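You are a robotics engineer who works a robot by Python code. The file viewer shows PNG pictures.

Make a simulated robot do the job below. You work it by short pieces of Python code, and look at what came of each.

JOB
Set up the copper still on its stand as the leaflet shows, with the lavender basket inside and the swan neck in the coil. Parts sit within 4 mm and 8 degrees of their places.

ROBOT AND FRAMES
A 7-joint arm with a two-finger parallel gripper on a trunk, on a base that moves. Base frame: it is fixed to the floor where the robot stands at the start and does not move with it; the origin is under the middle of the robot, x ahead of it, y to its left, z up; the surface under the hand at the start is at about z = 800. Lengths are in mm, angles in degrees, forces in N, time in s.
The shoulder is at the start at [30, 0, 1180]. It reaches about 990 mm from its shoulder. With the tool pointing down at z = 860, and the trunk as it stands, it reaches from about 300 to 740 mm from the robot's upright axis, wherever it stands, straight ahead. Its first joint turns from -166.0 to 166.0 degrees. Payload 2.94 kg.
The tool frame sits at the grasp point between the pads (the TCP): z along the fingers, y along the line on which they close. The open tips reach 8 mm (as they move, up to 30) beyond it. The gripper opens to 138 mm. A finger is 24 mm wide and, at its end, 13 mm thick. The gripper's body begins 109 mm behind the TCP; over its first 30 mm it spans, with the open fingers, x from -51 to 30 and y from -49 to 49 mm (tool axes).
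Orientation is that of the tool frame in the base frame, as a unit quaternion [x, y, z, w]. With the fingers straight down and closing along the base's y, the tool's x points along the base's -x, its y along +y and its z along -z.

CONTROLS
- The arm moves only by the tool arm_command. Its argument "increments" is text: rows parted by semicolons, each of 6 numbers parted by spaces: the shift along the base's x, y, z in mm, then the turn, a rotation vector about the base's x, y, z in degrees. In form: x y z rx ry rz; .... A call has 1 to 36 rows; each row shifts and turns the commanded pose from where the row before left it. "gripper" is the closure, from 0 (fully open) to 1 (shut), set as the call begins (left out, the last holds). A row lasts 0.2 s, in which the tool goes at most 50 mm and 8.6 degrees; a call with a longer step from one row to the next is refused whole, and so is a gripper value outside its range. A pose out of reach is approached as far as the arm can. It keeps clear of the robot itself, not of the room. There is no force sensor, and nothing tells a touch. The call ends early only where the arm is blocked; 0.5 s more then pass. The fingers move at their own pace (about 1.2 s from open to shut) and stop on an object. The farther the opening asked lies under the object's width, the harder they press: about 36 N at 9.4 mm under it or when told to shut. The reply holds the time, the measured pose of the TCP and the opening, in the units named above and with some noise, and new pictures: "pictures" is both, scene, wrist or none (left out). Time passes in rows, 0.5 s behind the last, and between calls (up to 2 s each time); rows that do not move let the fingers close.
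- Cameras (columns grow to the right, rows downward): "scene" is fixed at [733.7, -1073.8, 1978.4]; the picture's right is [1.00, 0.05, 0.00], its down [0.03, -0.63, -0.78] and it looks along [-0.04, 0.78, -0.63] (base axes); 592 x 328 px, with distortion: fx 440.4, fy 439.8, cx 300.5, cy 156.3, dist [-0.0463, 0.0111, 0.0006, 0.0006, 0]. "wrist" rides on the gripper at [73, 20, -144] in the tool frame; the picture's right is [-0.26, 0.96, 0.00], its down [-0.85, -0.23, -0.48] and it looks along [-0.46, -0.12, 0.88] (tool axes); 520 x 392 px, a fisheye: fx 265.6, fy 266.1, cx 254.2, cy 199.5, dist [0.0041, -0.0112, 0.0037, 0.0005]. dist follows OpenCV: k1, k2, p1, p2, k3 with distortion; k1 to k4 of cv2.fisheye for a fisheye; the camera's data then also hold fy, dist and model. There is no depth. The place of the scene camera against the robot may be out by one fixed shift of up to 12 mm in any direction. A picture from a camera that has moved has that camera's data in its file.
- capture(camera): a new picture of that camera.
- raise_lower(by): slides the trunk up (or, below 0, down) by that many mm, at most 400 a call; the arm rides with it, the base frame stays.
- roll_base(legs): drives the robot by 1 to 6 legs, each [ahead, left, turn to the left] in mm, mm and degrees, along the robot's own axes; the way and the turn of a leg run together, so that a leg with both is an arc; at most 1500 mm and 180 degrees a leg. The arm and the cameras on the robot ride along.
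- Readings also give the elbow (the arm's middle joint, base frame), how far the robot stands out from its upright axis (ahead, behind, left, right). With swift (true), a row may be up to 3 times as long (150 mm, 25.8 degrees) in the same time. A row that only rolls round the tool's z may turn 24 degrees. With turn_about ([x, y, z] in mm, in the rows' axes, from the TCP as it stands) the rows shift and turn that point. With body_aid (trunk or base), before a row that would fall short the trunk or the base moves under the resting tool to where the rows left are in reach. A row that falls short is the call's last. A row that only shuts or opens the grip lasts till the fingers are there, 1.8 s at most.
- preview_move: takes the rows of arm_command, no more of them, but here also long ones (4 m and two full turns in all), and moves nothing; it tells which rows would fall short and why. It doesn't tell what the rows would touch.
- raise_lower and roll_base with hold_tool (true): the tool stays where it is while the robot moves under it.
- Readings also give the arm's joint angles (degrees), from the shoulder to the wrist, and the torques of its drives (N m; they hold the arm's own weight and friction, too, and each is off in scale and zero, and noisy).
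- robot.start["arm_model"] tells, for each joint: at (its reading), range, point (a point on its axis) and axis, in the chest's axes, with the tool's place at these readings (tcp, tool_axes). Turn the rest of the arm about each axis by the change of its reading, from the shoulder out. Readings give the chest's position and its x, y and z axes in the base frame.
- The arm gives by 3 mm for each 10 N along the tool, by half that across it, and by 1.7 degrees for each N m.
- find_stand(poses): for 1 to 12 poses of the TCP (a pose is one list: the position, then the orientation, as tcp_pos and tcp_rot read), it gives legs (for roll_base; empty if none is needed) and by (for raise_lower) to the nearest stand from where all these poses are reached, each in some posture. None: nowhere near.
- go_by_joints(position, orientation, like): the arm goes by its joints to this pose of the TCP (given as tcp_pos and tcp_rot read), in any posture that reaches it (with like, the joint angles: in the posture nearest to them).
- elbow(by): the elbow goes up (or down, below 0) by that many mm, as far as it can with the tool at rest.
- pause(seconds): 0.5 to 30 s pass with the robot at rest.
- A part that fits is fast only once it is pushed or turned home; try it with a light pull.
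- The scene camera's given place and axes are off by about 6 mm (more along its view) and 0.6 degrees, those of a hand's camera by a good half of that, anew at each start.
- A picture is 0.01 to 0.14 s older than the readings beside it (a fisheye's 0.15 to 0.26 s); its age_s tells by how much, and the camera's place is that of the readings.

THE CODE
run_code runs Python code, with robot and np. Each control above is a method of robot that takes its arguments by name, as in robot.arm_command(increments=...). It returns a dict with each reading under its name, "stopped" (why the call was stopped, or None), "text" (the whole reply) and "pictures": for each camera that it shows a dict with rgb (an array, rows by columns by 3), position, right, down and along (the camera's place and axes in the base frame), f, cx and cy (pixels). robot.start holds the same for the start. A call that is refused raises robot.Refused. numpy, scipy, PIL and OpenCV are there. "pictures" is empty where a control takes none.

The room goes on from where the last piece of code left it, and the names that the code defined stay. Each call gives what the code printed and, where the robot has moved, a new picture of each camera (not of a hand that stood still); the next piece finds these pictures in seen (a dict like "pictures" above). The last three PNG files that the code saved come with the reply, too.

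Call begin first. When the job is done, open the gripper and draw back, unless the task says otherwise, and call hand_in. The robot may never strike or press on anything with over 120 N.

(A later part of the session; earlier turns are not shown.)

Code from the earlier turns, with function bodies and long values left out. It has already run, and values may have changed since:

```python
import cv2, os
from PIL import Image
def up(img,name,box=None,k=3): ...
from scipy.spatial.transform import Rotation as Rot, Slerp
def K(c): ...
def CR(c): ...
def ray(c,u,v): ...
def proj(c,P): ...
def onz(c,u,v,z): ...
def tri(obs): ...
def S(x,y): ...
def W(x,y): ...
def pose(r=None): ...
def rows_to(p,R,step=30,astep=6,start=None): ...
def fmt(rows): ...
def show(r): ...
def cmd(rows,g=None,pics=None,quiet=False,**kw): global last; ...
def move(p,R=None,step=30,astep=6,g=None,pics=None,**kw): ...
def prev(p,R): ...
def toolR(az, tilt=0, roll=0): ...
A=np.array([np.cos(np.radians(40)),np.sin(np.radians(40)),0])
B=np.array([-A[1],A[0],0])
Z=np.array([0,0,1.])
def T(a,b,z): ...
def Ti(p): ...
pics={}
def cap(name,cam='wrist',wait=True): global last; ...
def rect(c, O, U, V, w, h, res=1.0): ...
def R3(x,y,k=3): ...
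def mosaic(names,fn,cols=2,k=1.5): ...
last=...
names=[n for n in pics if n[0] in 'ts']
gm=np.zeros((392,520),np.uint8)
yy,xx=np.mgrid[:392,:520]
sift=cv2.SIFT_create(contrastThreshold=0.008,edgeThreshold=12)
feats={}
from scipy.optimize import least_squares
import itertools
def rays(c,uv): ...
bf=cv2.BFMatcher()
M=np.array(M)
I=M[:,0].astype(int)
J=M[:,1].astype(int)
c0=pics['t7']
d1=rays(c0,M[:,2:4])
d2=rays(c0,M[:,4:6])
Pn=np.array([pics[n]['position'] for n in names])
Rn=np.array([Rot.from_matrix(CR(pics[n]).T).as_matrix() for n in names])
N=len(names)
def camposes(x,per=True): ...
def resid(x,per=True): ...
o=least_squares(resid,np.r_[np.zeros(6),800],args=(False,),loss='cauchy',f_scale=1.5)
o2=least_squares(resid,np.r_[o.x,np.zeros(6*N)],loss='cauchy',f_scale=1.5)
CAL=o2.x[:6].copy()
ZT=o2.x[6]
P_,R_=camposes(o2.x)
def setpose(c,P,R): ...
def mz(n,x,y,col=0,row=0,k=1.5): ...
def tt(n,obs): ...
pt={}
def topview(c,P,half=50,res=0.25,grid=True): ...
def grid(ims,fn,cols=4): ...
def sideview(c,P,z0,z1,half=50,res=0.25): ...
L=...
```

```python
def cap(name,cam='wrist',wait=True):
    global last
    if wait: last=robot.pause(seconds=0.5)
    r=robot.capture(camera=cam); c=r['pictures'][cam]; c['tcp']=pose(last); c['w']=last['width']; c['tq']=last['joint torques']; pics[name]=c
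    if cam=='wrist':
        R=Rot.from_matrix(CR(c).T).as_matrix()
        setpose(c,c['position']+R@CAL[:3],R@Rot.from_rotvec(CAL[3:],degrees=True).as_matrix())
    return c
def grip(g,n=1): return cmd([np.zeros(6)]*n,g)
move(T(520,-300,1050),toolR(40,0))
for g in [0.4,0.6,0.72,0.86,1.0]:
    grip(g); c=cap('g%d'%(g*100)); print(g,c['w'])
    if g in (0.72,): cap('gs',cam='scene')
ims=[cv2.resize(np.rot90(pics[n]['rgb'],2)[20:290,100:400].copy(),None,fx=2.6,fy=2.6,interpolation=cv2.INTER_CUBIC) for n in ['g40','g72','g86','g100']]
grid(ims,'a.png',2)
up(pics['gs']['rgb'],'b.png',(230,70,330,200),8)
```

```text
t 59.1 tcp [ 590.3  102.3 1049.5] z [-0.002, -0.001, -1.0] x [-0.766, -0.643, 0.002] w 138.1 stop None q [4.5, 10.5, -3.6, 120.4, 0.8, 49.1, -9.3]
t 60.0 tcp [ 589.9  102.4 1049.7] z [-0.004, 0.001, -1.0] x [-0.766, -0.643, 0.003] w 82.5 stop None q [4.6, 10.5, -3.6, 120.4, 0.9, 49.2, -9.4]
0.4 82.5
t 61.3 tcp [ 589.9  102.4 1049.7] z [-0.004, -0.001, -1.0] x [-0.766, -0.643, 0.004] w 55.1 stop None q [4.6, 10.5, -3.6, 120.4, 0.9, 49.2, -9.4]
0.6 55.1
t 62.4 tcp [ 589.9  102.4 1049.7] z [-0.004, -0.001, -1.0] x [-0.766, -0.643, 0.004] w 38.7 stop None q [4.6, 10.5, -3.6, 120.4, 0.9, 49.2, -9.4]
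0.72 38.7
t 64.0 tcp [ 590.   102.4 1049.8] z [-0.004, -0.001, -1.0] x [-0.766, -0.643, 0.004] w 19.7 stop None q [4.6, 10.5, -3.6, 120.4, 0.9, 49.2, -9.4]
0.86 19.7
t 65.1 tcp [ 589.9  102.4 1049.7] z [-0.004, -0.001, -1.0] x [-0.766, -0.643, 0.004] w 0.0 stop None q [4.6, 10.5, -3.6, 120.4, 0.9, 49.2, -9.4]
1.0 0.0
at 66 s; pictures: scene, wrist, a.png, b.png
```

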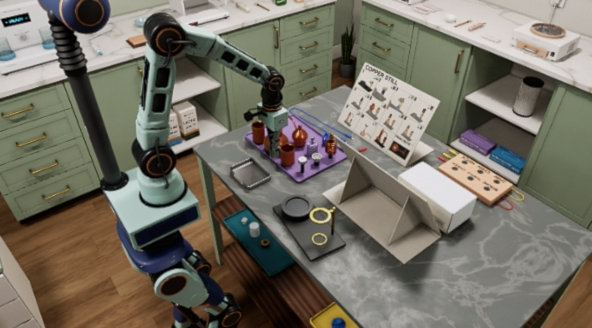

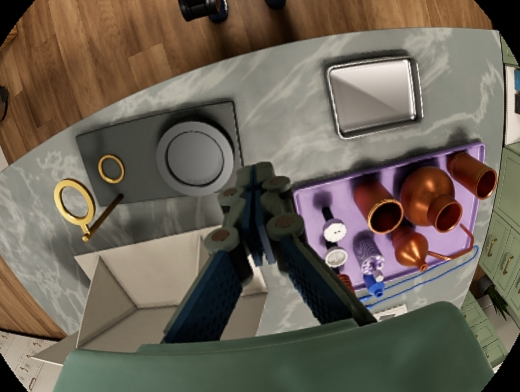

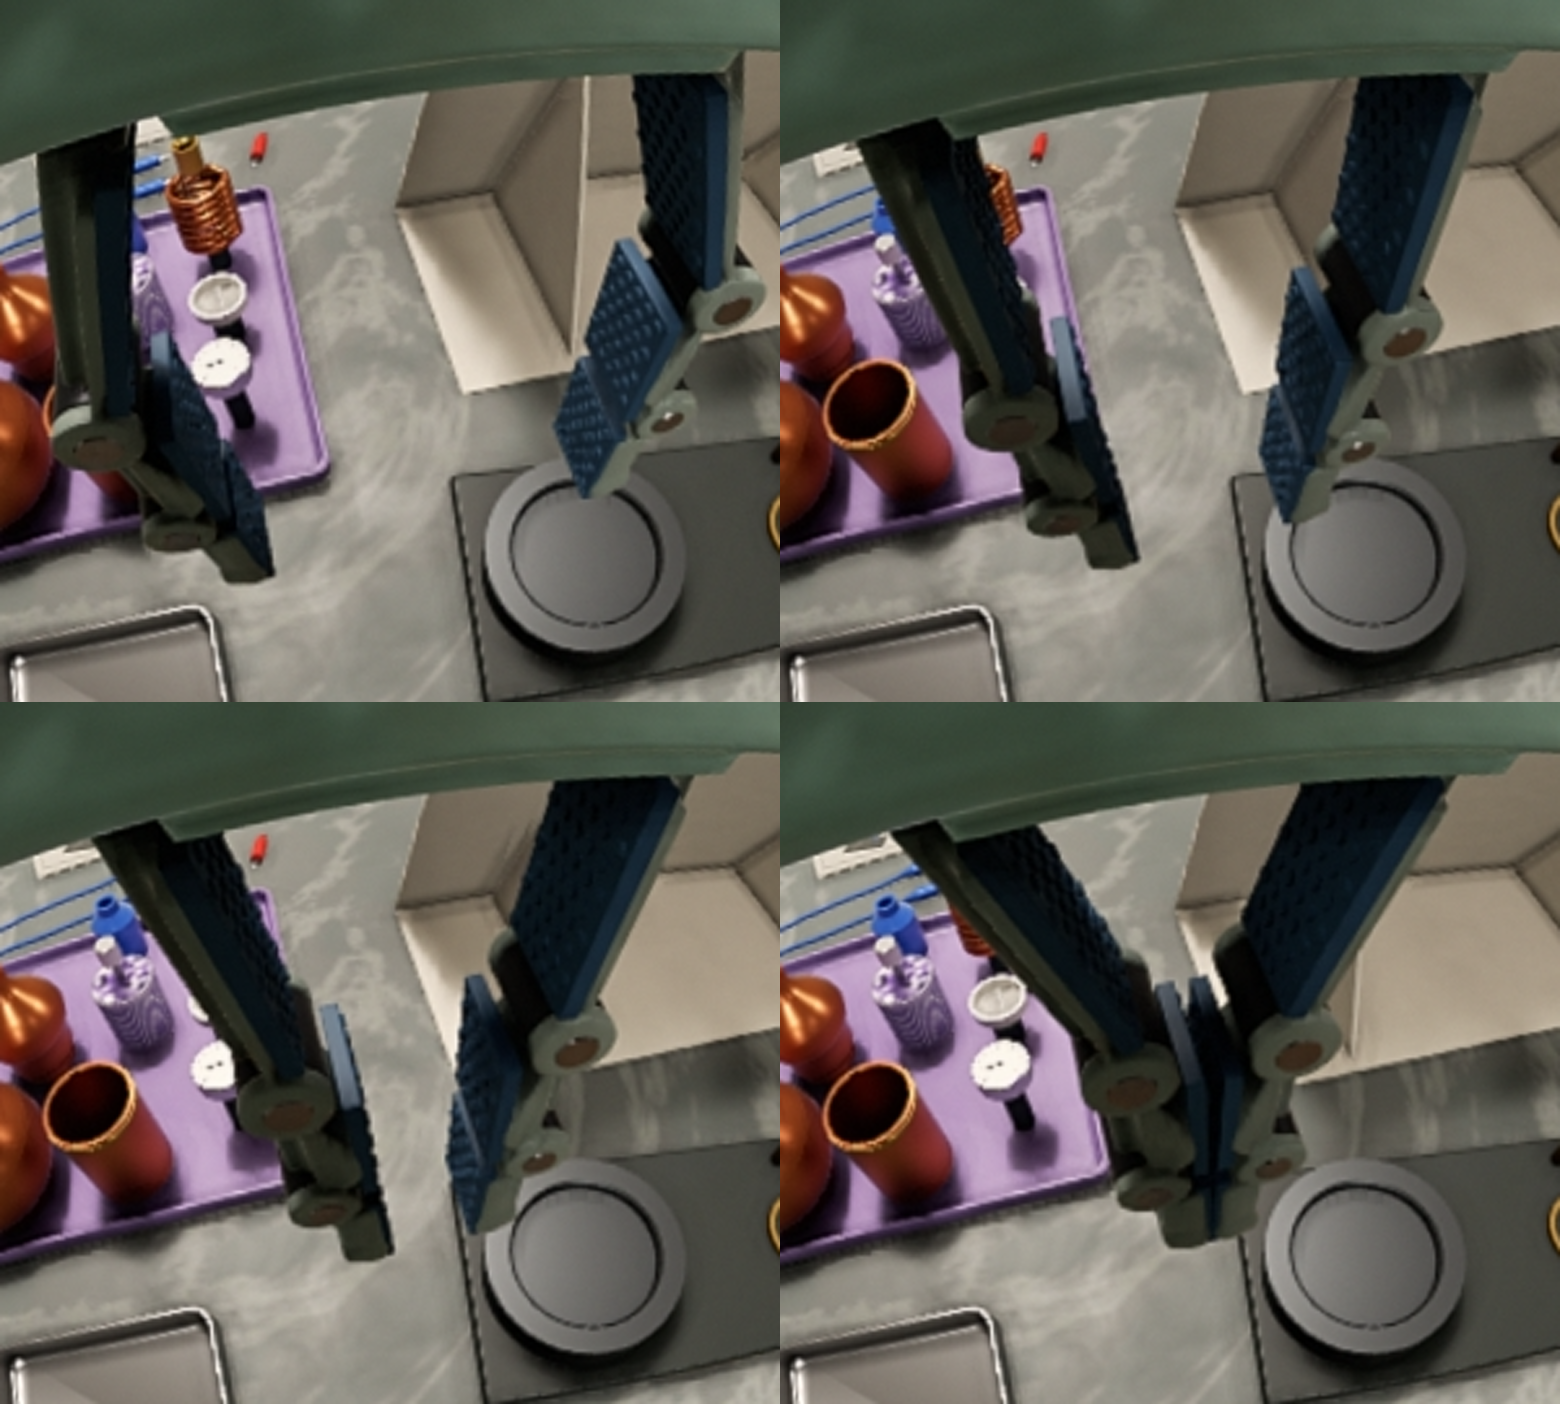

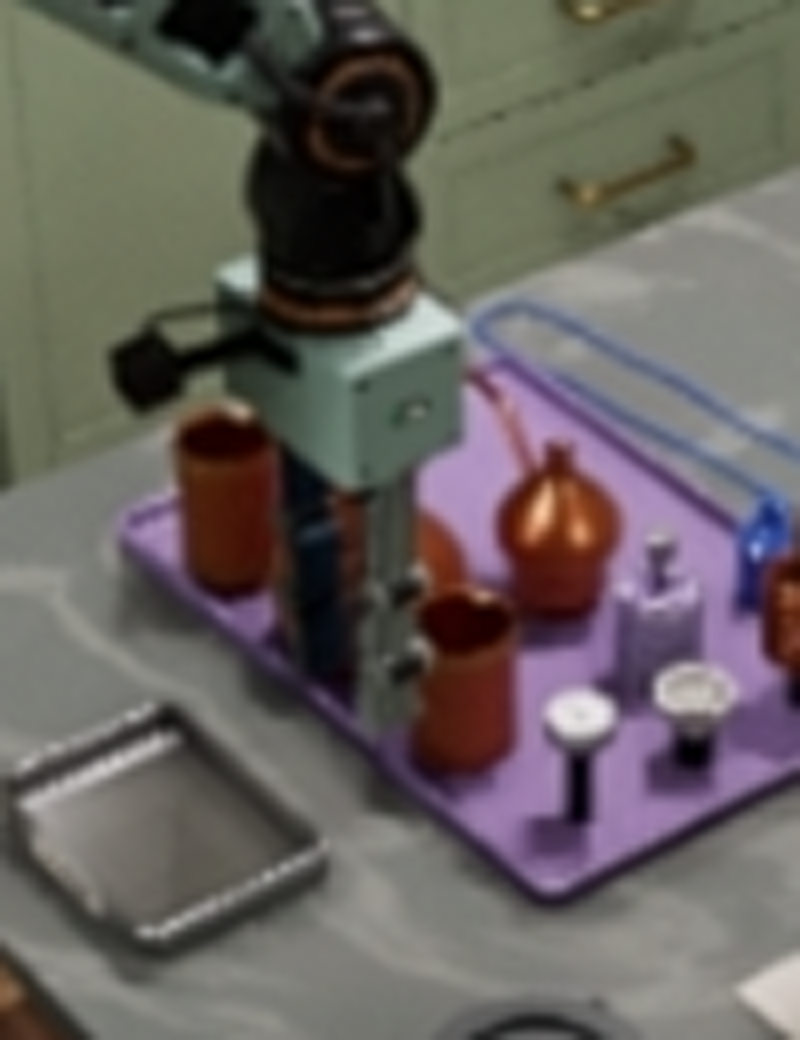

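```python
ps=[];Rs=[]
for n,c in pics.items():
    if 'tcp' in c and c['model']=='fisheye' and n not in('g60','g72','g86','g100'):
        P,R=c.get('raw',(c['position'],CR(c).T)); p,Rt=c['tcp']; ps.append(Rt.inv().apply(P-p)); Rs.append((Rt.inv()*Rot.from_matrix(R)).as_quat())
pc0=np.mean(ps,0); Rc0=Rot.from_quat(Rs).mean(); print(pc0,np.std(ps,0))
pc=pc0+Rc0.apply(CAL[:3]); Rc=Rc0*Rot.from_rotvec(CAL[3:],degrees=True); print(pc)
TC=dict(pics['g72']); TC.pop('raw'); setpose(TC,pc,Rc.as_matrix())
def G(x,y,col,row): return R3(((x-780*col)+.5)/2.6-.5+100,((y-702*row)+.5)/2.6-.5+20,1)
def ony(uv,y):
    d=ray(TC,*uv); return pc+d*(y-pc[1])/d[1]
def onx(uv,x):
    d=ray(TC,*uv); return pc+d*(x-pc[0])/d[0]
print('open R',[ony(R3(*p),-69) for p in [(1100,568),(1058,490),(1105,397),(1165,490),(1115,372),(1178,247),(1250,345)]])
print('open L',[ony(R3(*p),69) for p in [(470,722),(466,625),(398,555),(380,535),(295,425)]])
print('82 R',[ony(G(*p,0,0),-41.2) for p in [(581,497),(554,427),(572,358),(617,437),(585,345),(616,241),(672,330)]])
print('82 L',[ony(G(*p,0,0),41.2) for p in [(273,573),(268,510),(168,335)]])
print('39 R',[ony(G(*p,1,0),-19.3) for p in [(1282,522),(1260,455),(1270,385),(1294,270),(1335,365)]])
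print('39 L',onx(G(1139,560,1,0),12),onx(G(1282,522,1,0),12),onx(G(1212,1237,1,1),12),onx(G(394,1252,0,1),12),onx(G(468,1233,0,1),12))
print('knuckles',[onx(G(*p,1,0),15) for p in [(1058,520),(1360,447),(1008,423),(1405,338)]])
```

```text
[  72.92   19.17 -144.73] [1.04 0.81 0.87]
[  73.59   18.31 -145.92]
open R [array([ 12.02, -69.  ,   1.25]), array([-10.58, -69.  ,   2.74]), array([ -9.61, -69.  , -31.9 ]), array([ 14.91, -69.  , -33.59]), array([ -9.94, -69.  , -39.07]), array([ -7.96, -69.  , -72.59]), array([ 14.22, -69.  , -71.88])]
open L [array([12.91, 69.  , -0.83]), array([-10.72,  69.  ,   2.21]), array([ -7.23,  69.  , -33.96]), array([ -6.64,  69.  , -41.71]), array([ -6.04,  69.  , -72.38])]
82 R [array([ 11.6 , -41.2 ,  20.56]), array([-10.48, -41.2 ,  19.96]), array([-11.84, -41.2 , -11.26]), array([ 13.89, -41.2 , -16.24]), array([ -8.29, -41.2 , -21.17]), array([ -8.42, -41.2 , -54.66]), array([ 15.13, -41.2 , -56.11])]
82 L [array([14.57, 41.2 , 12.19]), array([-7.97, 41.2 , 24.05]), array([  0.24,  41.2 , -63.49])]
39 R [array([ 11.1 , -19.3 ,  24.99]), array([ -9.46, -19.3 ,  24.19]), array([ -9.48, -19.3 , -10.92]), array([ -5.85, -19.3 , -54.06]), array([ 15.43, -19.3 , -53.2 ])]
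39 L [12.   20.08 24.23] [ 12.   -18.76  22.54] [12.    0.43 19.05] [12.   10.62 23.11] [12.   -9.38 22.73]
knuckles [array([ 15.  ,  33.84, -18.2 ]), array([ 15.  , -31.3 , -18.27]), array([ 15.  ,  34.26, -57.03]), array([ 15.  , -31.84, -56.32])]
at 66 s; pictures: none, as the robot has not moved
```

```python
def onzs(c,uv,z):
    d=rays(c,uv)@CR(c); return c['position']+d*((z-c['position'][2])/d[:,2])[:,None]
def tablefeat(c,gmask):
    RO_=T(1100,300,ZT); res=0.8
    im=rect(c,RO_,-B,-A,1100,700,res); m=rect(dict(c,rgb=255-gmask),RO_,-B,-A,1100,700,res)
    m=cv2.erode((m>250).astype(np.uint8)*255,np.ones((9,9)))
    kp,de=sift.detectAndCompute(cv2.cvtColor(im,cv2.COLOR_RGB2GRAY),m)
    xy=np.array([k.pt for k in kp]); sz=np.array([k.size for k in kp]); P=RO_+xy[:,:1]*res*(-B)+xy[:,1:]*res*(-A)
    px=im[xy[:,1].astype(int),xy[:,0].astype(int)].astype(int); q=Ti(P)
    ok=(px.max(1)-px.min(1)<28)&(px.mean(1)>50)&(q[:,0]>428)&(q[:,0]<1050)&(q[:,1]<200)&(sz<25)
    ok&=~((q[:,0]>625)&(q[:,0]<945)&(q[:,1]>-295)&(q[:,1]<150))   # tray
    ok&=~((q[:,0]>455)&(q[:,0]<582)&(q[:,1]>-205)&(q[:,1]<-25))   # steel tray
    ok&=~((q[:,0]>672)&(q[:,1]<-365)&(q[:,1]>-800))               # easel
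    ok&=~((q[:,0]>440)&(q[:,0]<630)&(q[:,1]<-320)&(q[:,1]>-625))  # stand
    return P[ok],de[ok],proj(c,P[ok]),sz[ok]
MAP={n:tablefeat(pics[n],gm) for n in names}
gm2=np.zeros_like(gm); gm2[np.hypot(xx-254,yy-199.5)>272]=255; gm2[335:]=255
def reg(c,rad=12,apply=True,verbose=True):
    P,de,uv,sz=tablefeat(c,gm2); X=[];U=[]
    for n,b in MAP.items():
        if len(P)==0 or len(b[0])==0: continue
        mask=(np.linalg.norm(P[:,None]-b[0][None],axis=2)<rad).astype(np.uint8)
        for m in bf.knnMatch(de,b[1],k=2,mask=mask):
            if len(m) and m[0].distance<220 and (len(m)==1 or m[0].distance<0.75*m[1].distance) and 0.8<sz[m[0].queryIdx]/b[3][m[0].trainIdx]<1.25:
                X.append(b[0][m[0].trainIdx]);U.append(uv[m[0].queryIdx])
    if len(X)<15: print('reg: few matches',len(X)); return None
    X=np.array(X);U=np.array(U);P0=c['position'].copy();R0=CR(c).T.copy()
    nu=len(np.unique(np.round(U),axis=0)); wt=np.sqrt(nu/len(U))
    def mk(x):
        cc=dict(c); R=Rot.from_rotvec(x[3:],degrees=True).as_matrix()@R0
        cc['position']=P0+x[:3]; cc['right'],cc['down'],cc['along']=R.T; return cc
    def f(x):
        e=(proj(mk(x),X)-U)/0.5; n=np.linalg.norm(e,axis=1,keepdims=True)+1e-9
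        e=e/n*np.sqrt(2.25*np.log1p(n**2/2.25))
        return np.r_[e.ravel()*wt,x/np.array([1.5,1.5,1.5,.15,.15,.15])]
    o=least_squares(f,np.zeros(6)); cc=mk(o.x); err=np.median(np.linalg.norm(proj(cc,X)-U,axis=1))
    if verbose: print('reg',nu,'pts, shift',Ti(o.x[:3]),'rot',o.x[3:],'err %.2f'%err)
    if apply: setpose(c,cc['position'],CR(cc).T)
    return o.x
def tcp_of(c):
    Rt=Rot.from_matrix(CR(c).T)*Rc.inv(); return c['position']-Rt.apply(pc),Rt
reg(pics['g72']); print(Ti(tcp_of(pics['g72'])[0]),Ti(pics['g72']['tcp'][0]))
def gw(w): return float(np.clip(1-w/138.,0,1))
def tcp_for(P,R,zt,xt=0): return np.array(P)-R.apply([xt,0,zt])
Rb=toolR(40,25)
r=prev(tcp_for(T(894,-143,845),Rb,12),Rb)
print(last['robot x, y, heading'],Ti(last['chest position']))
```

```text
reg 372 pts, shift [-0.66 -0.79 -0.41] rot [-0.01 -0.1  -0.01] err 0.30
[ 518.24 -301.95 1049.14] [ 517.71 -300.74 1049.7 ]
every row is in reach
[238.8, -117.3, 39.0] [ 108.07 -243.8  1177.5 ]
at 66 s; pictures: scene, wrist
```

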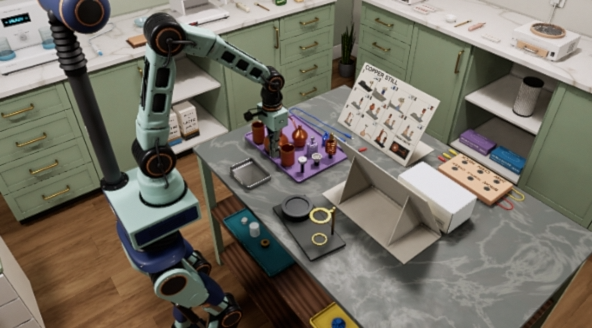

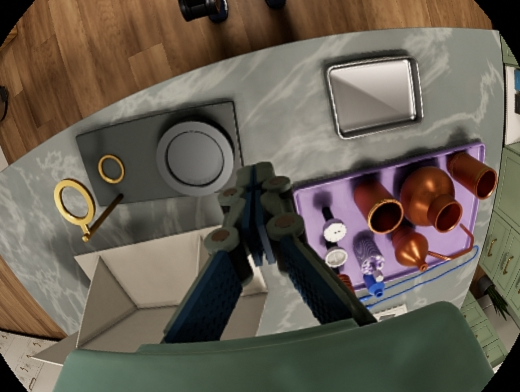

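```python
def draw(c,circles=(),pts=(),segs=(),box=None,k=4,flip=True):
    im=cv2.resize(c['rgb'],None,fx=k,fy=k,interpolation=cv2.INTER_CUBIC)
    def px(P): return np.round(((proj(c,P)+.5)*k-.5)*16).astype(np.int32)
    th=np.linspace(0,2*np.pi,49)
    for ci in circles:
        P,r=ci[0],ci[1]; col=ci[2] if len(ci)>2 else (0,255,0); Rr=ci[3] if len(ci)>3 else Rot.identity()
        q=px(P+Rr.apply(np.stack([r*np.cos(th),r*np.sin(th),0*th],1)))
        for i in range(0,48,2): cv2.line(im,tuple(q[i]),tuple((q[i]+q[i+1])//2),col,1,cv2.LINE_AA,4)
    for P in pts:
        q=px(P)[0]; cv2.circle(im,tuple(q),2*16,(255,0,255),-1,cv2.LINE_AA,4)
    for a,b in segs:
        q=px(np.linspace(a,b,10)); cv2.polylines(im,[q],False,(0,255,255),1,cv2.LINE_AA,4)
    if flip: im=np.rot90(im,2).copy()
    if box: im=im[box[1]*k:box[3]*k,box[0]*k:box[2]*k]
    return im
def save(im,fn='a.png'): Image.fromarray(im).save(fn)
def padsegs(c,w=None,tip=24):
    p,R=tcp_of(c); w=c['w'] if w is None else w; out=[]
    for sy in(-1,1):
        out.append((p+R.apply([12,sy*w/2,tip]),p+R.apply([-12,sy*w/2,tip])))
    return out
def look(name,**kw):
    c=cap(name); reg(c,**kw); p,R=tcp_of(c); print('tcp est',Ti(p),'read',Ti(c['tcp'][0]),'w',c['w']); return c
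Rb=toolR(60,15); Pb=T(894,-143,842)
prev(tcp_for(Pb,Rb,10),Rb)
move(T(700,-150,1060),Rb,g=gw(54))
move(tcp_for(Pb,Rb,10)+Z*110,Rb)
move(tcp_for(Pb,Rb,10)+Z*55,Rb,step=15)
c=look('b1')
save(draw(c,[(T(894,-143,866),9.5),(T(894,-143,850),18.5),(T(894,-143,807),18.5)],segs=padsegs(c),box=(90,40,430,330)))
```

```text
every row is in reach
t 68.3 tcp [ 636.5  335.7 1057. ] z [0.134, 0.228, -0.964] x [-0.483, -0.835, -0.265] w 54.4 stop None q [-4.5, 26.7, 5.2, 96.7, 1.0, 41.7, -12.5]
t 70.4 tcp [773.3 463.7 963.5] z [0.13, 0.224, -0.966] x [-0.483, -0.837, -0.258] w 54.4 stop None q [-5.9, 67.2, 4.2, 38.1, -0.4, 60.1, -13.5]
t 71.6 tcp [775.5 463.  906. ] z [0.13, 0.226, -0.965] x [-0.482, -0.836, -0.261] w 54.4 stop None q [-5.6, 71.4, 4.2, 39.1, -0.4, 54.7, -14.0]
reg 141 pts, shift [ 1.13 -0.55 -0.61] rot [-0.03  0.17 -0.05] err 0.38
tcp est [ 893.34 -143.29  907.15] read [ 891.74 -143.73  906.5 ] w 54.4
at 72 s; pictures: scene, wrist, a.png
```

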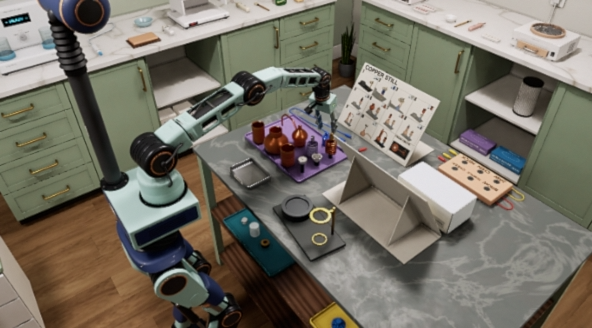

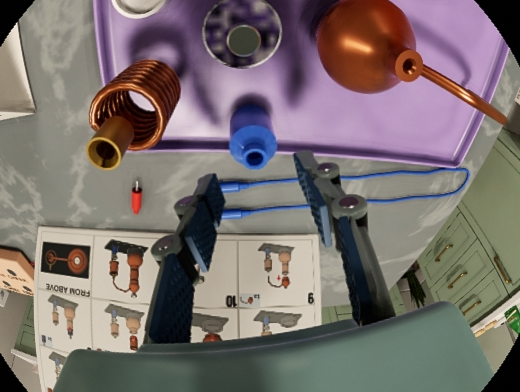

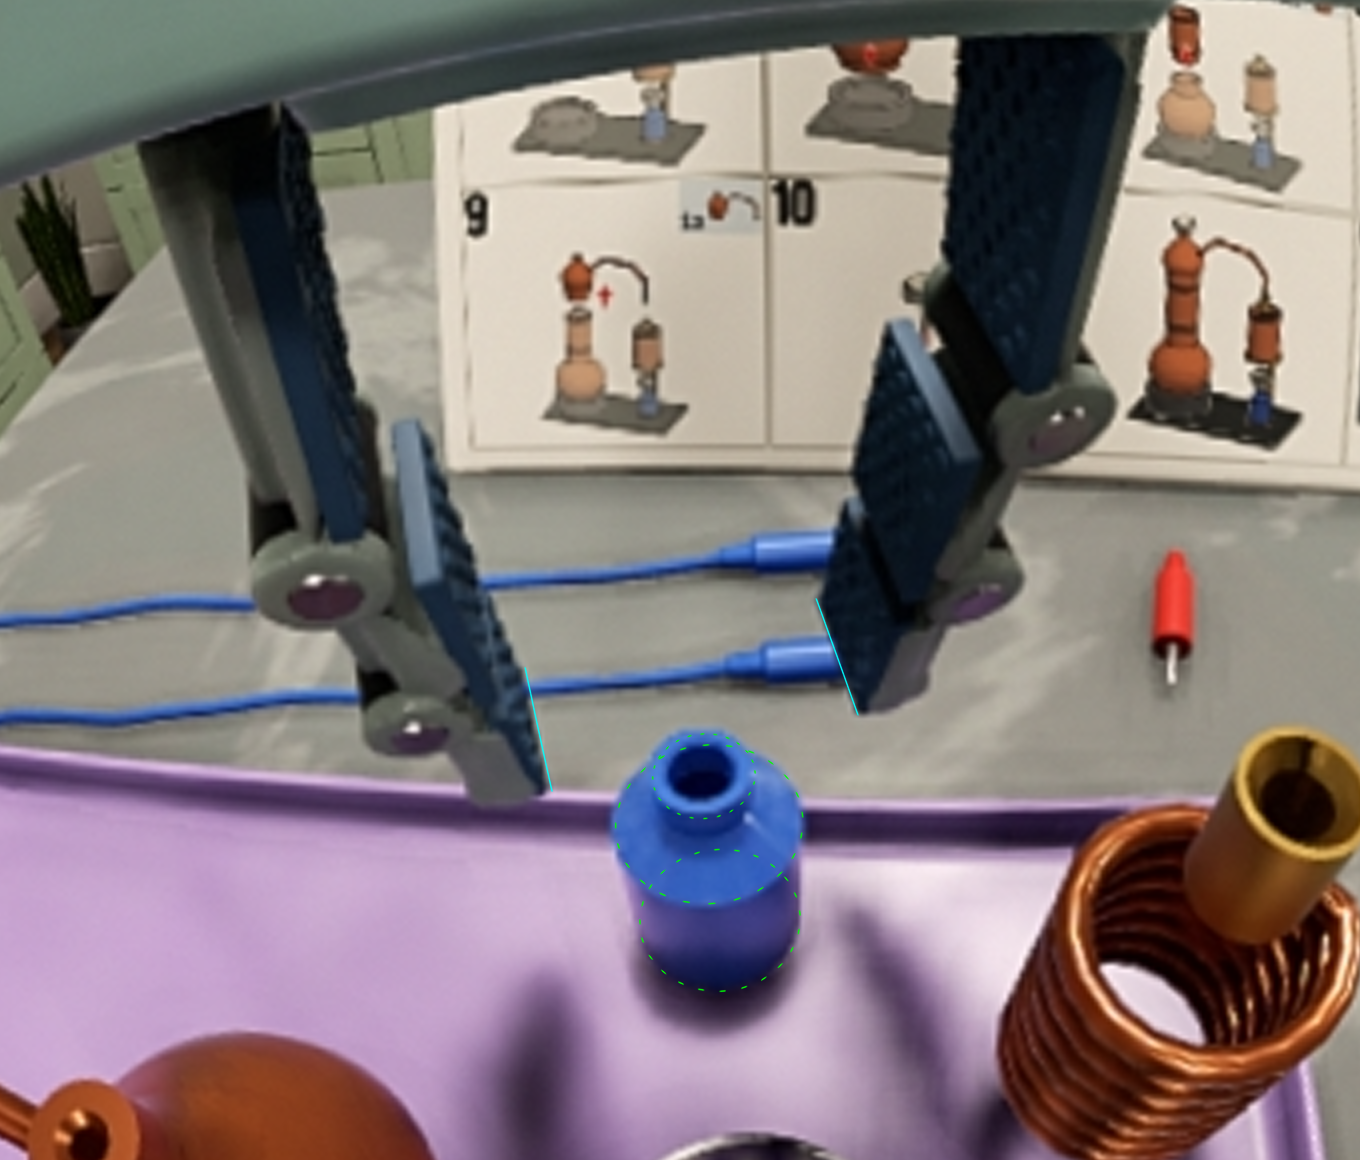

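```python
def rel(d,step=10,dr=None,g=None,astep=5,**kw):
    d=np.array(d,float); dr=np.zeros(3) if dr is None else np.array(dr,float)
    n=int(max(1,np.ceil(np.linalg.norm(d)/step),np.ceil(np.linalg.norm(dr)/astep)))
    return cmd([np.r_[d/n,dr/n]]*n,g,**kw)
def goto(c,p,R=None,step=10,**kw):
    p0,R0=tcp_of(c)
    return rel(np.array(p)-p0,step,None if R is None else (R*R0.inv()).as_rotvec(degrees=True),**kw)
goto(c,tcp_for(T(894.3,-142.7,840),Rb,10),step=10)
c=look('b2')
grip(gw(31),2); c=look('b3')
rel(Z*30,step=8); c2=look('b4')
grid([draw(pics[n],box=(150,100,370,300),k=3) for n in('b2','b3','b4')],'a.png',3)
```

```text
t 73.8 tcp [773.1 461.3 850.8] z [0.136, 0.229, -0.964] x [-0.482, -0.835, -0.266] w 54.4 stop None q [-5.6, 75.9, 4.2, 39.5, -0.5, 49.8, -14.3]
reg 80 pts, shift [ 1.21 -0.17  0.21] rot [0.06 0.08 0.07] err 0.49
tcp est [ 889.9  -143.74  850.44] read [ 888.89 -143.55  850.6 ] w 54.4
t 75.2 tcp [773.2 461.4 850.6] z [0.136, 0.229, -0.964] x [-0.482, -0.835, -0.266] w 37.1 stop None q [-5.6, 75.9, 4.2, 39.5, -0.5, 49.8, -14.3]
reg 96 pts, shift [1.41 0.27 0.32] rot [0.   0.11 0.05] err 0.68
tcp est [ 890.01 -143.4   850.56] read [ 888.89 -143.55  850.6 ] w 37.1
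t 77.0 tcp [772.9 459.9 879. ] z [0.136, 0.229, -0.964] x [-0.482, -0.835, -0.266] w 37.1 stop None q [-5.5, 72.7, 4.2, 41.1, -0.5, 51.4, -14.1]
reg 116 pts, shift [2.09 0.8  0.17] rot [-0.03  0.09 -0.07] err 0.40
tcp est [ 889.63 -143.4   879.36] read [ 887.62 -144.44  878.9 ] w 37.1
at 77 s; pictures: scene, wrist, a.png
```

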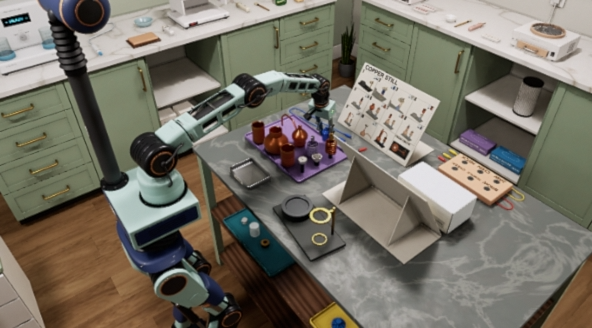

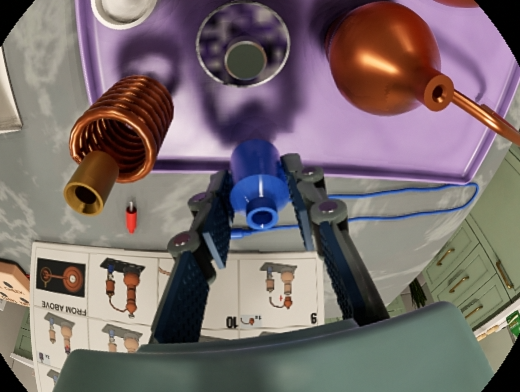

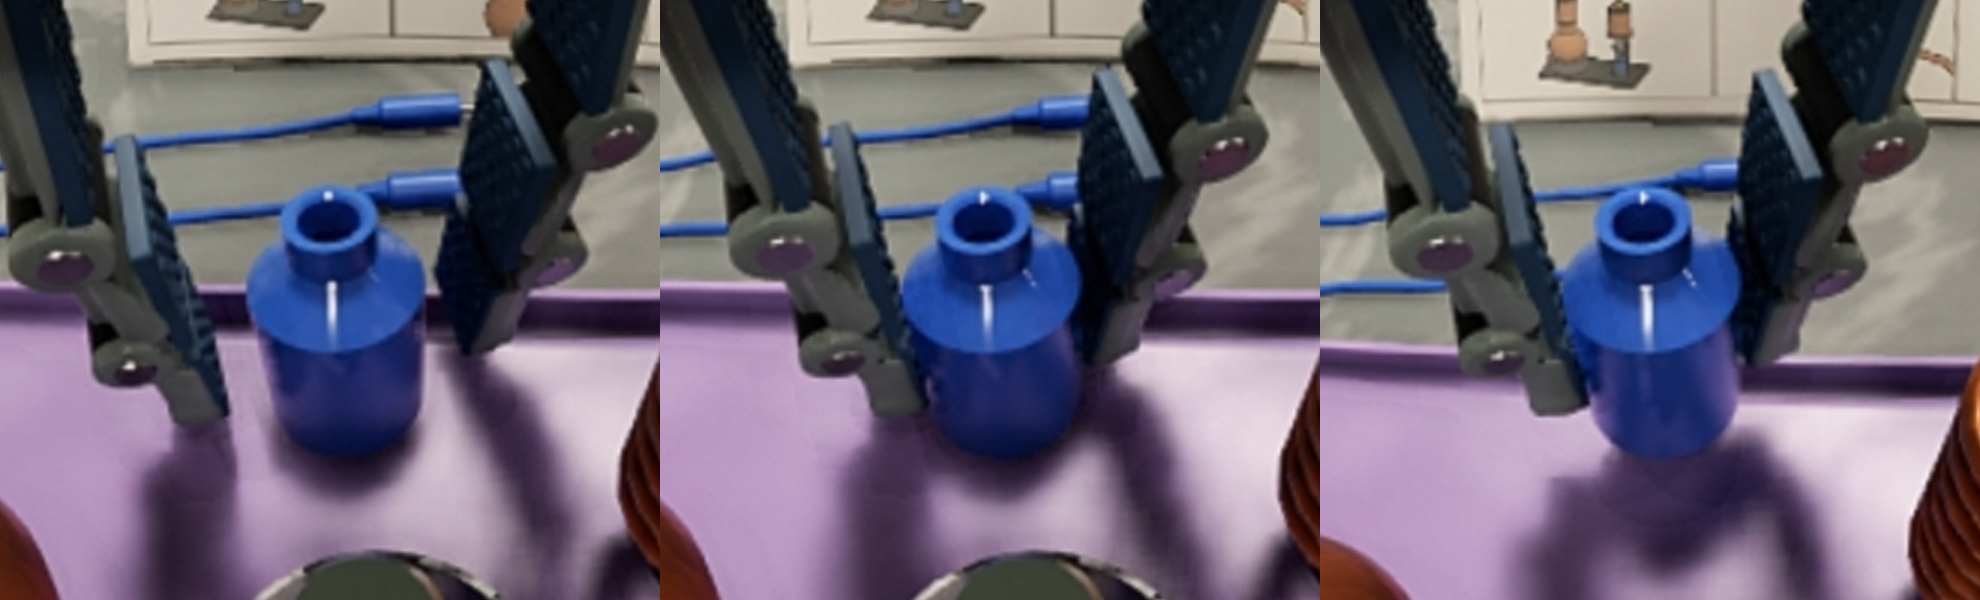

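```python
rel(Z*130,step=25)
move(T(570,-265,1010),Rb,step=30)
move(T(570,-265,870),Rb,step=25)
c=look('b5')
p,R=tcp_of(c)
save(draw(c,box=(60,40,460,380),k=3))
```

```text
t 79.1 tcp [ 775.2  460.1 1011.7] z [0.136, 0.229, -0.964] x [-0.482, -0.835, -0.266] w 37.1 stop None q [-5.6, 64.1, 4.3, 36.4, -0.4, 64.6, -13.6]
t 81.9 tcp [ 606.7  162.5 1007.7] z [0.12, 0.219, -0.968] x [-0.478, -0.842, -0.25] w 37.1 stop None q [16.0, 14.3, 10.7, 126.0, 8.8, 27.3, -34.4]
t 83.5 tcp [607.4 164.5 870.9] z [0.13, 0.226, -0.965] x [-0.484, -0.835, -0.261] w 37.1 stop None q [16.4, 34.5, 11.4, 128.1, 8.5, 4.6, -36.7]
reg 62 pts, shift [ 0.15 -0.72 -0.43] rot [ 0.05 -0.02  0.01] err 0.36
tcp est [ 571.59 -264.55  871.  ] read [ 571.17 -264.4   871.  ] w 37.1
at 84 s; pictures: scene, wrist, a.png
```

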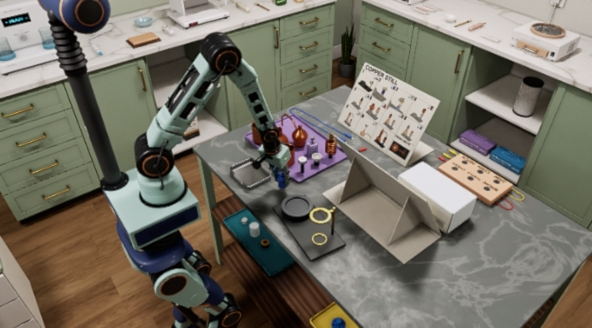

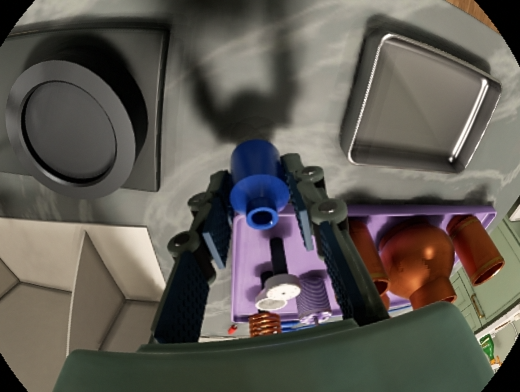

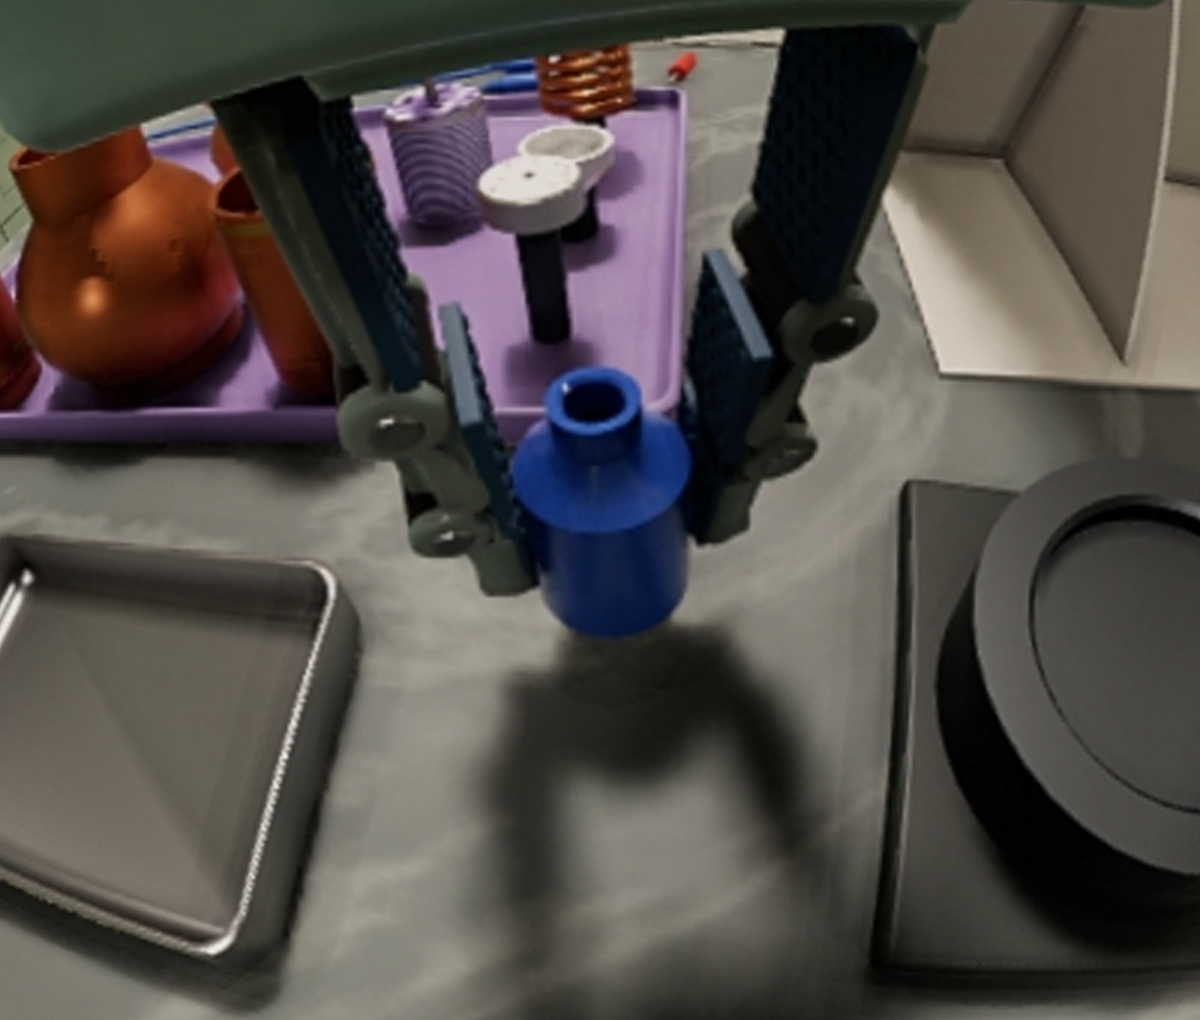

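```python
def tq(): return np.array(last['joint torques'])
def creep(d,n,thr=1.3,base=None):
    global last
    out=[]; b=base
    for i in range(n):
        cmd([np.array(list(d)+[0,0,0.])],quiet=True); t=tq()
        if b is None: b=t
        print(i,Ti(last['tcp_pos']),t-b,last['width'])
        if last['stopped'] or (t-b)[1]>thr and (t-b)[3]>thr*0.4: print('touch'); break
    return b
rel(-Z*16,step=8)
b=creep(-Z*1.5,8)
```

```text
t 84.8 tcp [606.8 165.  855.2] z [0.13, 0.226, -0.965] x [-0.484, -0.835, -0.261] w 37.1 stop None q [16.4, 37.2, 11.4, 127.8, 8.2, 2.3, -36.8]
0 [ 570.02 -265.    853.5 ] [0. 0. 0. 0. 0. 0. 0.] 37.1
1 [ 570.39 -264.4   852.5 ] [ 0.06 -0.01  0.32  0.16  0.04 -0.12  0.02] 37.1
2 [ 570.74 -265.08  850.8 ] [-0.02 -0.3  -0.15 -0.08  0.07 -0.02  0.04] 37.1
3 [ 570.29 -264.83  849.1 ] [-0.01  0.14  0.31  0.02  0.01 -0.18  0.01] 37.1
4 [ 570.92 -264.71  848.4 ] [ 0.33 -0.05 -0.24 -0.04 -0.03 -0.01 -0.02] 37.1
5 [ 569.53 -265.11  846.5 ] [ 0.41 -0.27  0.18  0.57 -0.02 -0.18 -0.01] 37.1
6 [ 569.46 -265.05  846.4 ] [-0.86  2.45  0.14  1.47  0.1   0.25  0.07] 37.1
touch
at 88 s; pictures: scene, wrist
```

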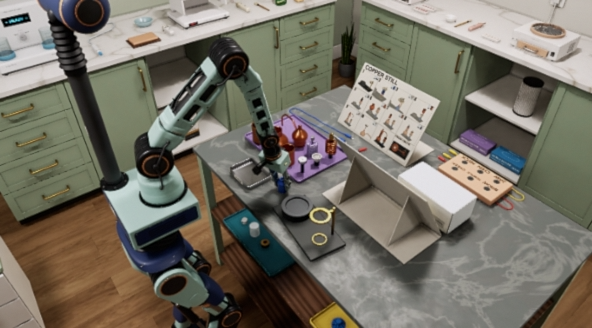

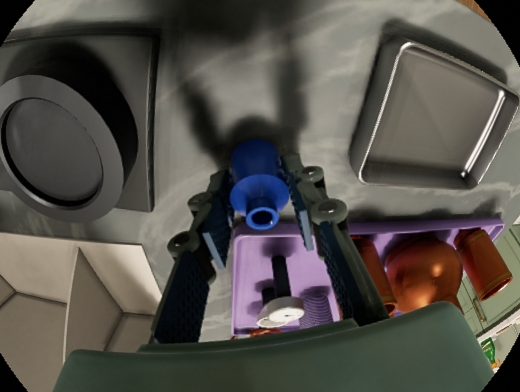

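```python
rel(Z*0.7); grip(gw(60),2)
c=look('b6')
rel(Z*60,step=15); c=look('b7')
R0=toolR(40,0)
move(T(600,-220,1000),R0,step=30,g=gw(76))
move(T(683.4,-146.3,980),R0,step=30)
move(T(683.4,-146.3,930),R0,step=20)
c=look('c1')
save(draw(c,[(pt['cup'],29),(pt['cup']-Z*80,24)],segs=padsegs(c,tip=21),box=(60,40,460,380),k=3))
save(draw(pics['b7'],box=(60,40,460,380),k=3),'b.png')
```

```text
t 88.6 tcp [606.6 163.  846.5] z [0.135, 0.226, -0.965] x [-0.483, -0.835, -0.263] w 37.1 stop None q [16.4, 38.6, 11.4, 127.6, 8.0, 0.9, -36.9]
t 89.6 tcp [606.5 164.6 845.2] z [0.135, 0.226, -0.965] x [-0.483, -0.835, -0.263] w 60.5 stop None q [16.4, 38.7, 11.4, 127.8, 8.0, 0.6, -36.9]
reg 27 pts, shift [ 0.65 -0.86 -1.47] rot [-0.04 -0.04 -0.08] err 0.32
tcp est [ 569.95 -263.35  845.19] read [ 570.49 -263.82  845.3 ] w 60.5
t 91.3 tcp [605.4 162.9 904.9] z [0.135, 0.226, -0.965] x [-0.483, -0.835, -0.263] w 60.5 stop None q [16.4, 28.7, 11.5, 129.0, 8.4, 9.4, -35.6]
reg 111 pts, shift [ 1.33 -0.05 -0.39] rot [0.03 0.06 0.09] err 0.43
tcp est [ 570.15 -263.83  905.7 ] read [ 568.83 -264.39  904.6 ] w 60.5
t 93.4 tcp [ 602.7  218.5 1001.3] z [-0.001, 0.002, -1.0] x [-0.769, -0.64, -0.001] w 76.1 stop None q [-11.4, 25.9, -9.7, 107.2, 6.0, 47.4, -1.8]
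t 94.7 tcp [616.7 327.1 981.3] z [-0.003, 0.001, -1.0] x [-0.769, -0.64, 0.001] w 76.1 stop None q [-16.4, 39.4, -8.0, 87.5, 6.4, 53.8, 5.8]
t 95.9 tcp [618.2 327.4 927.3] z [-0.006, -0.002, -1.0] x [-0.762, -0.647, 0.006] w 76.1 stop None q [-15.7, 44.3, -7.1, 88.4, 6.9, 47.8, 4.9]
reg 250 pts, shift [1.93 0.29 0.17] rot [0.01 0.03 0.02] err 0.36
tcp est [ 683.52 -146.44  927.12] read [ 684.02 -146.57  927.4 ] w 76.1
at 96 s; pictures: scene, wrist, a.png, b.png
```

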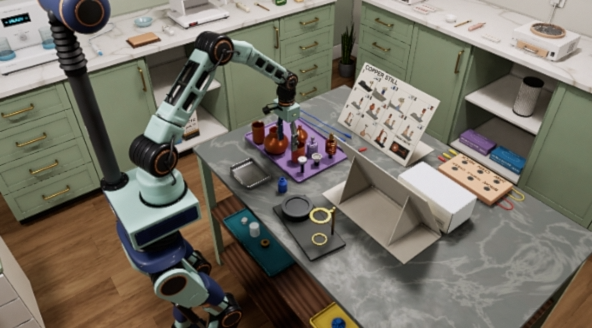

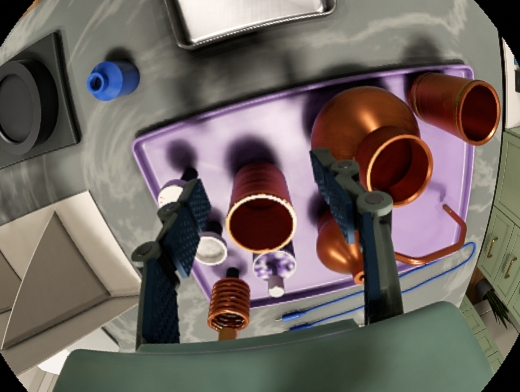

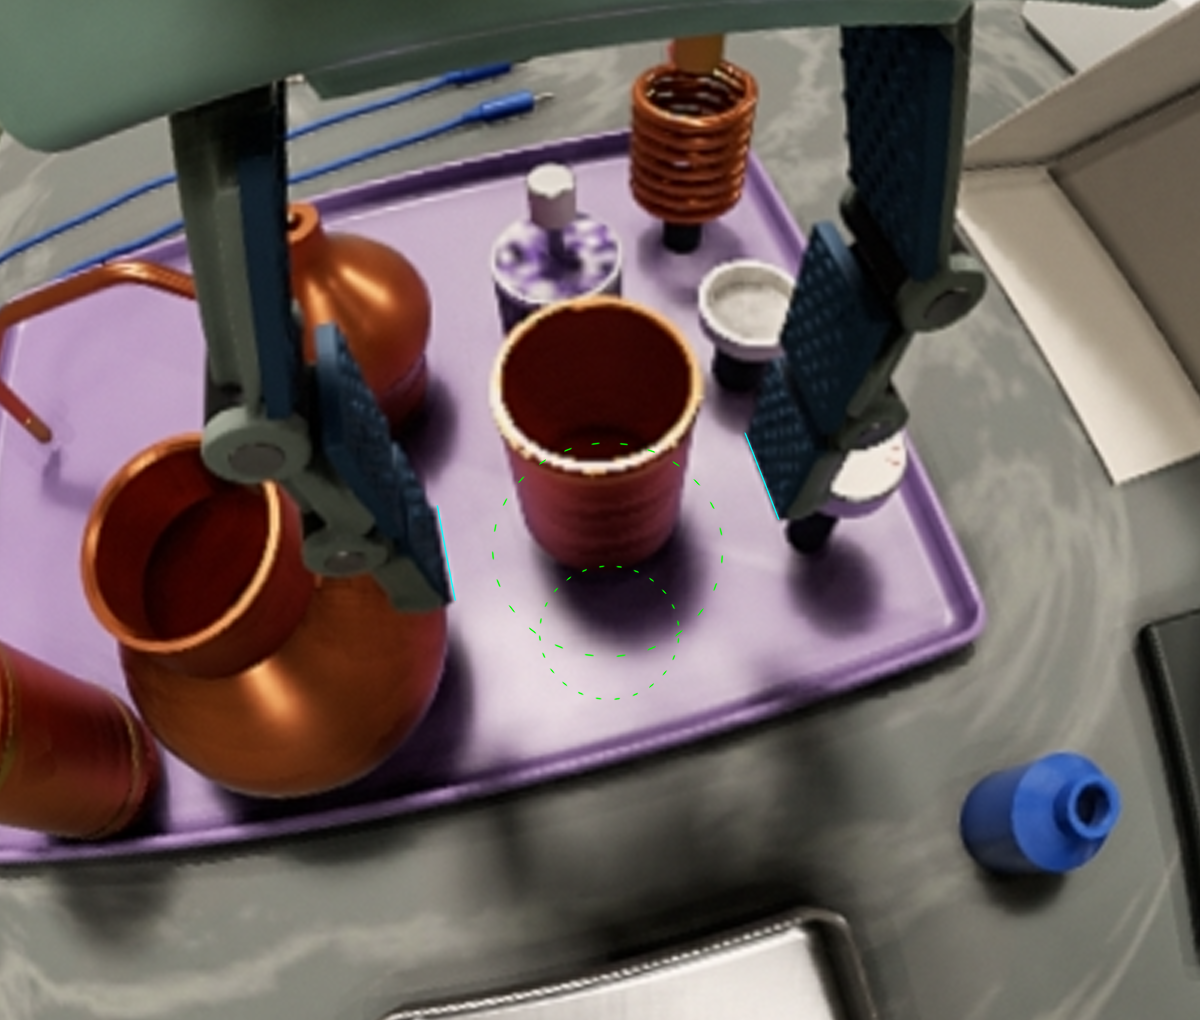

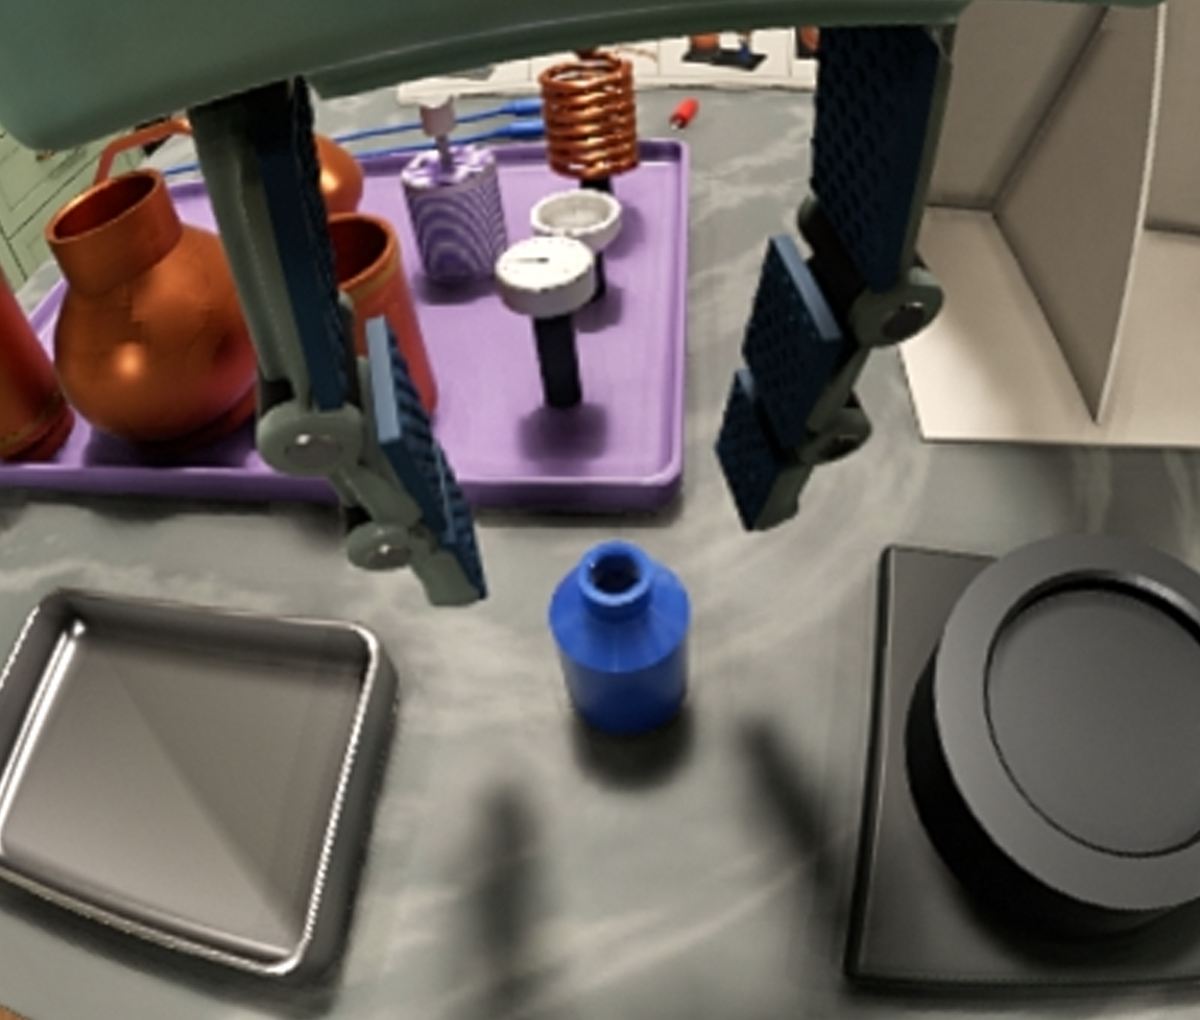

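```python
ims=[]
for n in ['t7','g72','b1','b4','b5','b6','b7','c1']:
    c=pics[n]; im=draw(c,[(pt['cup'],29),(pt['cup']-Z*80,26),(pt['pot'],28),(pt['thermo'],17.5),(pt['funnel'],20.5),(pt['basket'],7.5)],k=2)
    im=cv2.resize(im,None,fx=.75,fy=.75,interpolation=cv2.INTER_AREA); cv2.putText(im,n,(10,30),0,1,(255,255,0),2); ims.append(im)
grid(ims[:4],'a.png',2); grid(ims[4:],'b.png',2)
up(seen['scene']['rgb'],'c.png',(220,60,380,220),6)
```

```text
at 96 s; pictures: a.png, b.png, c.png
```

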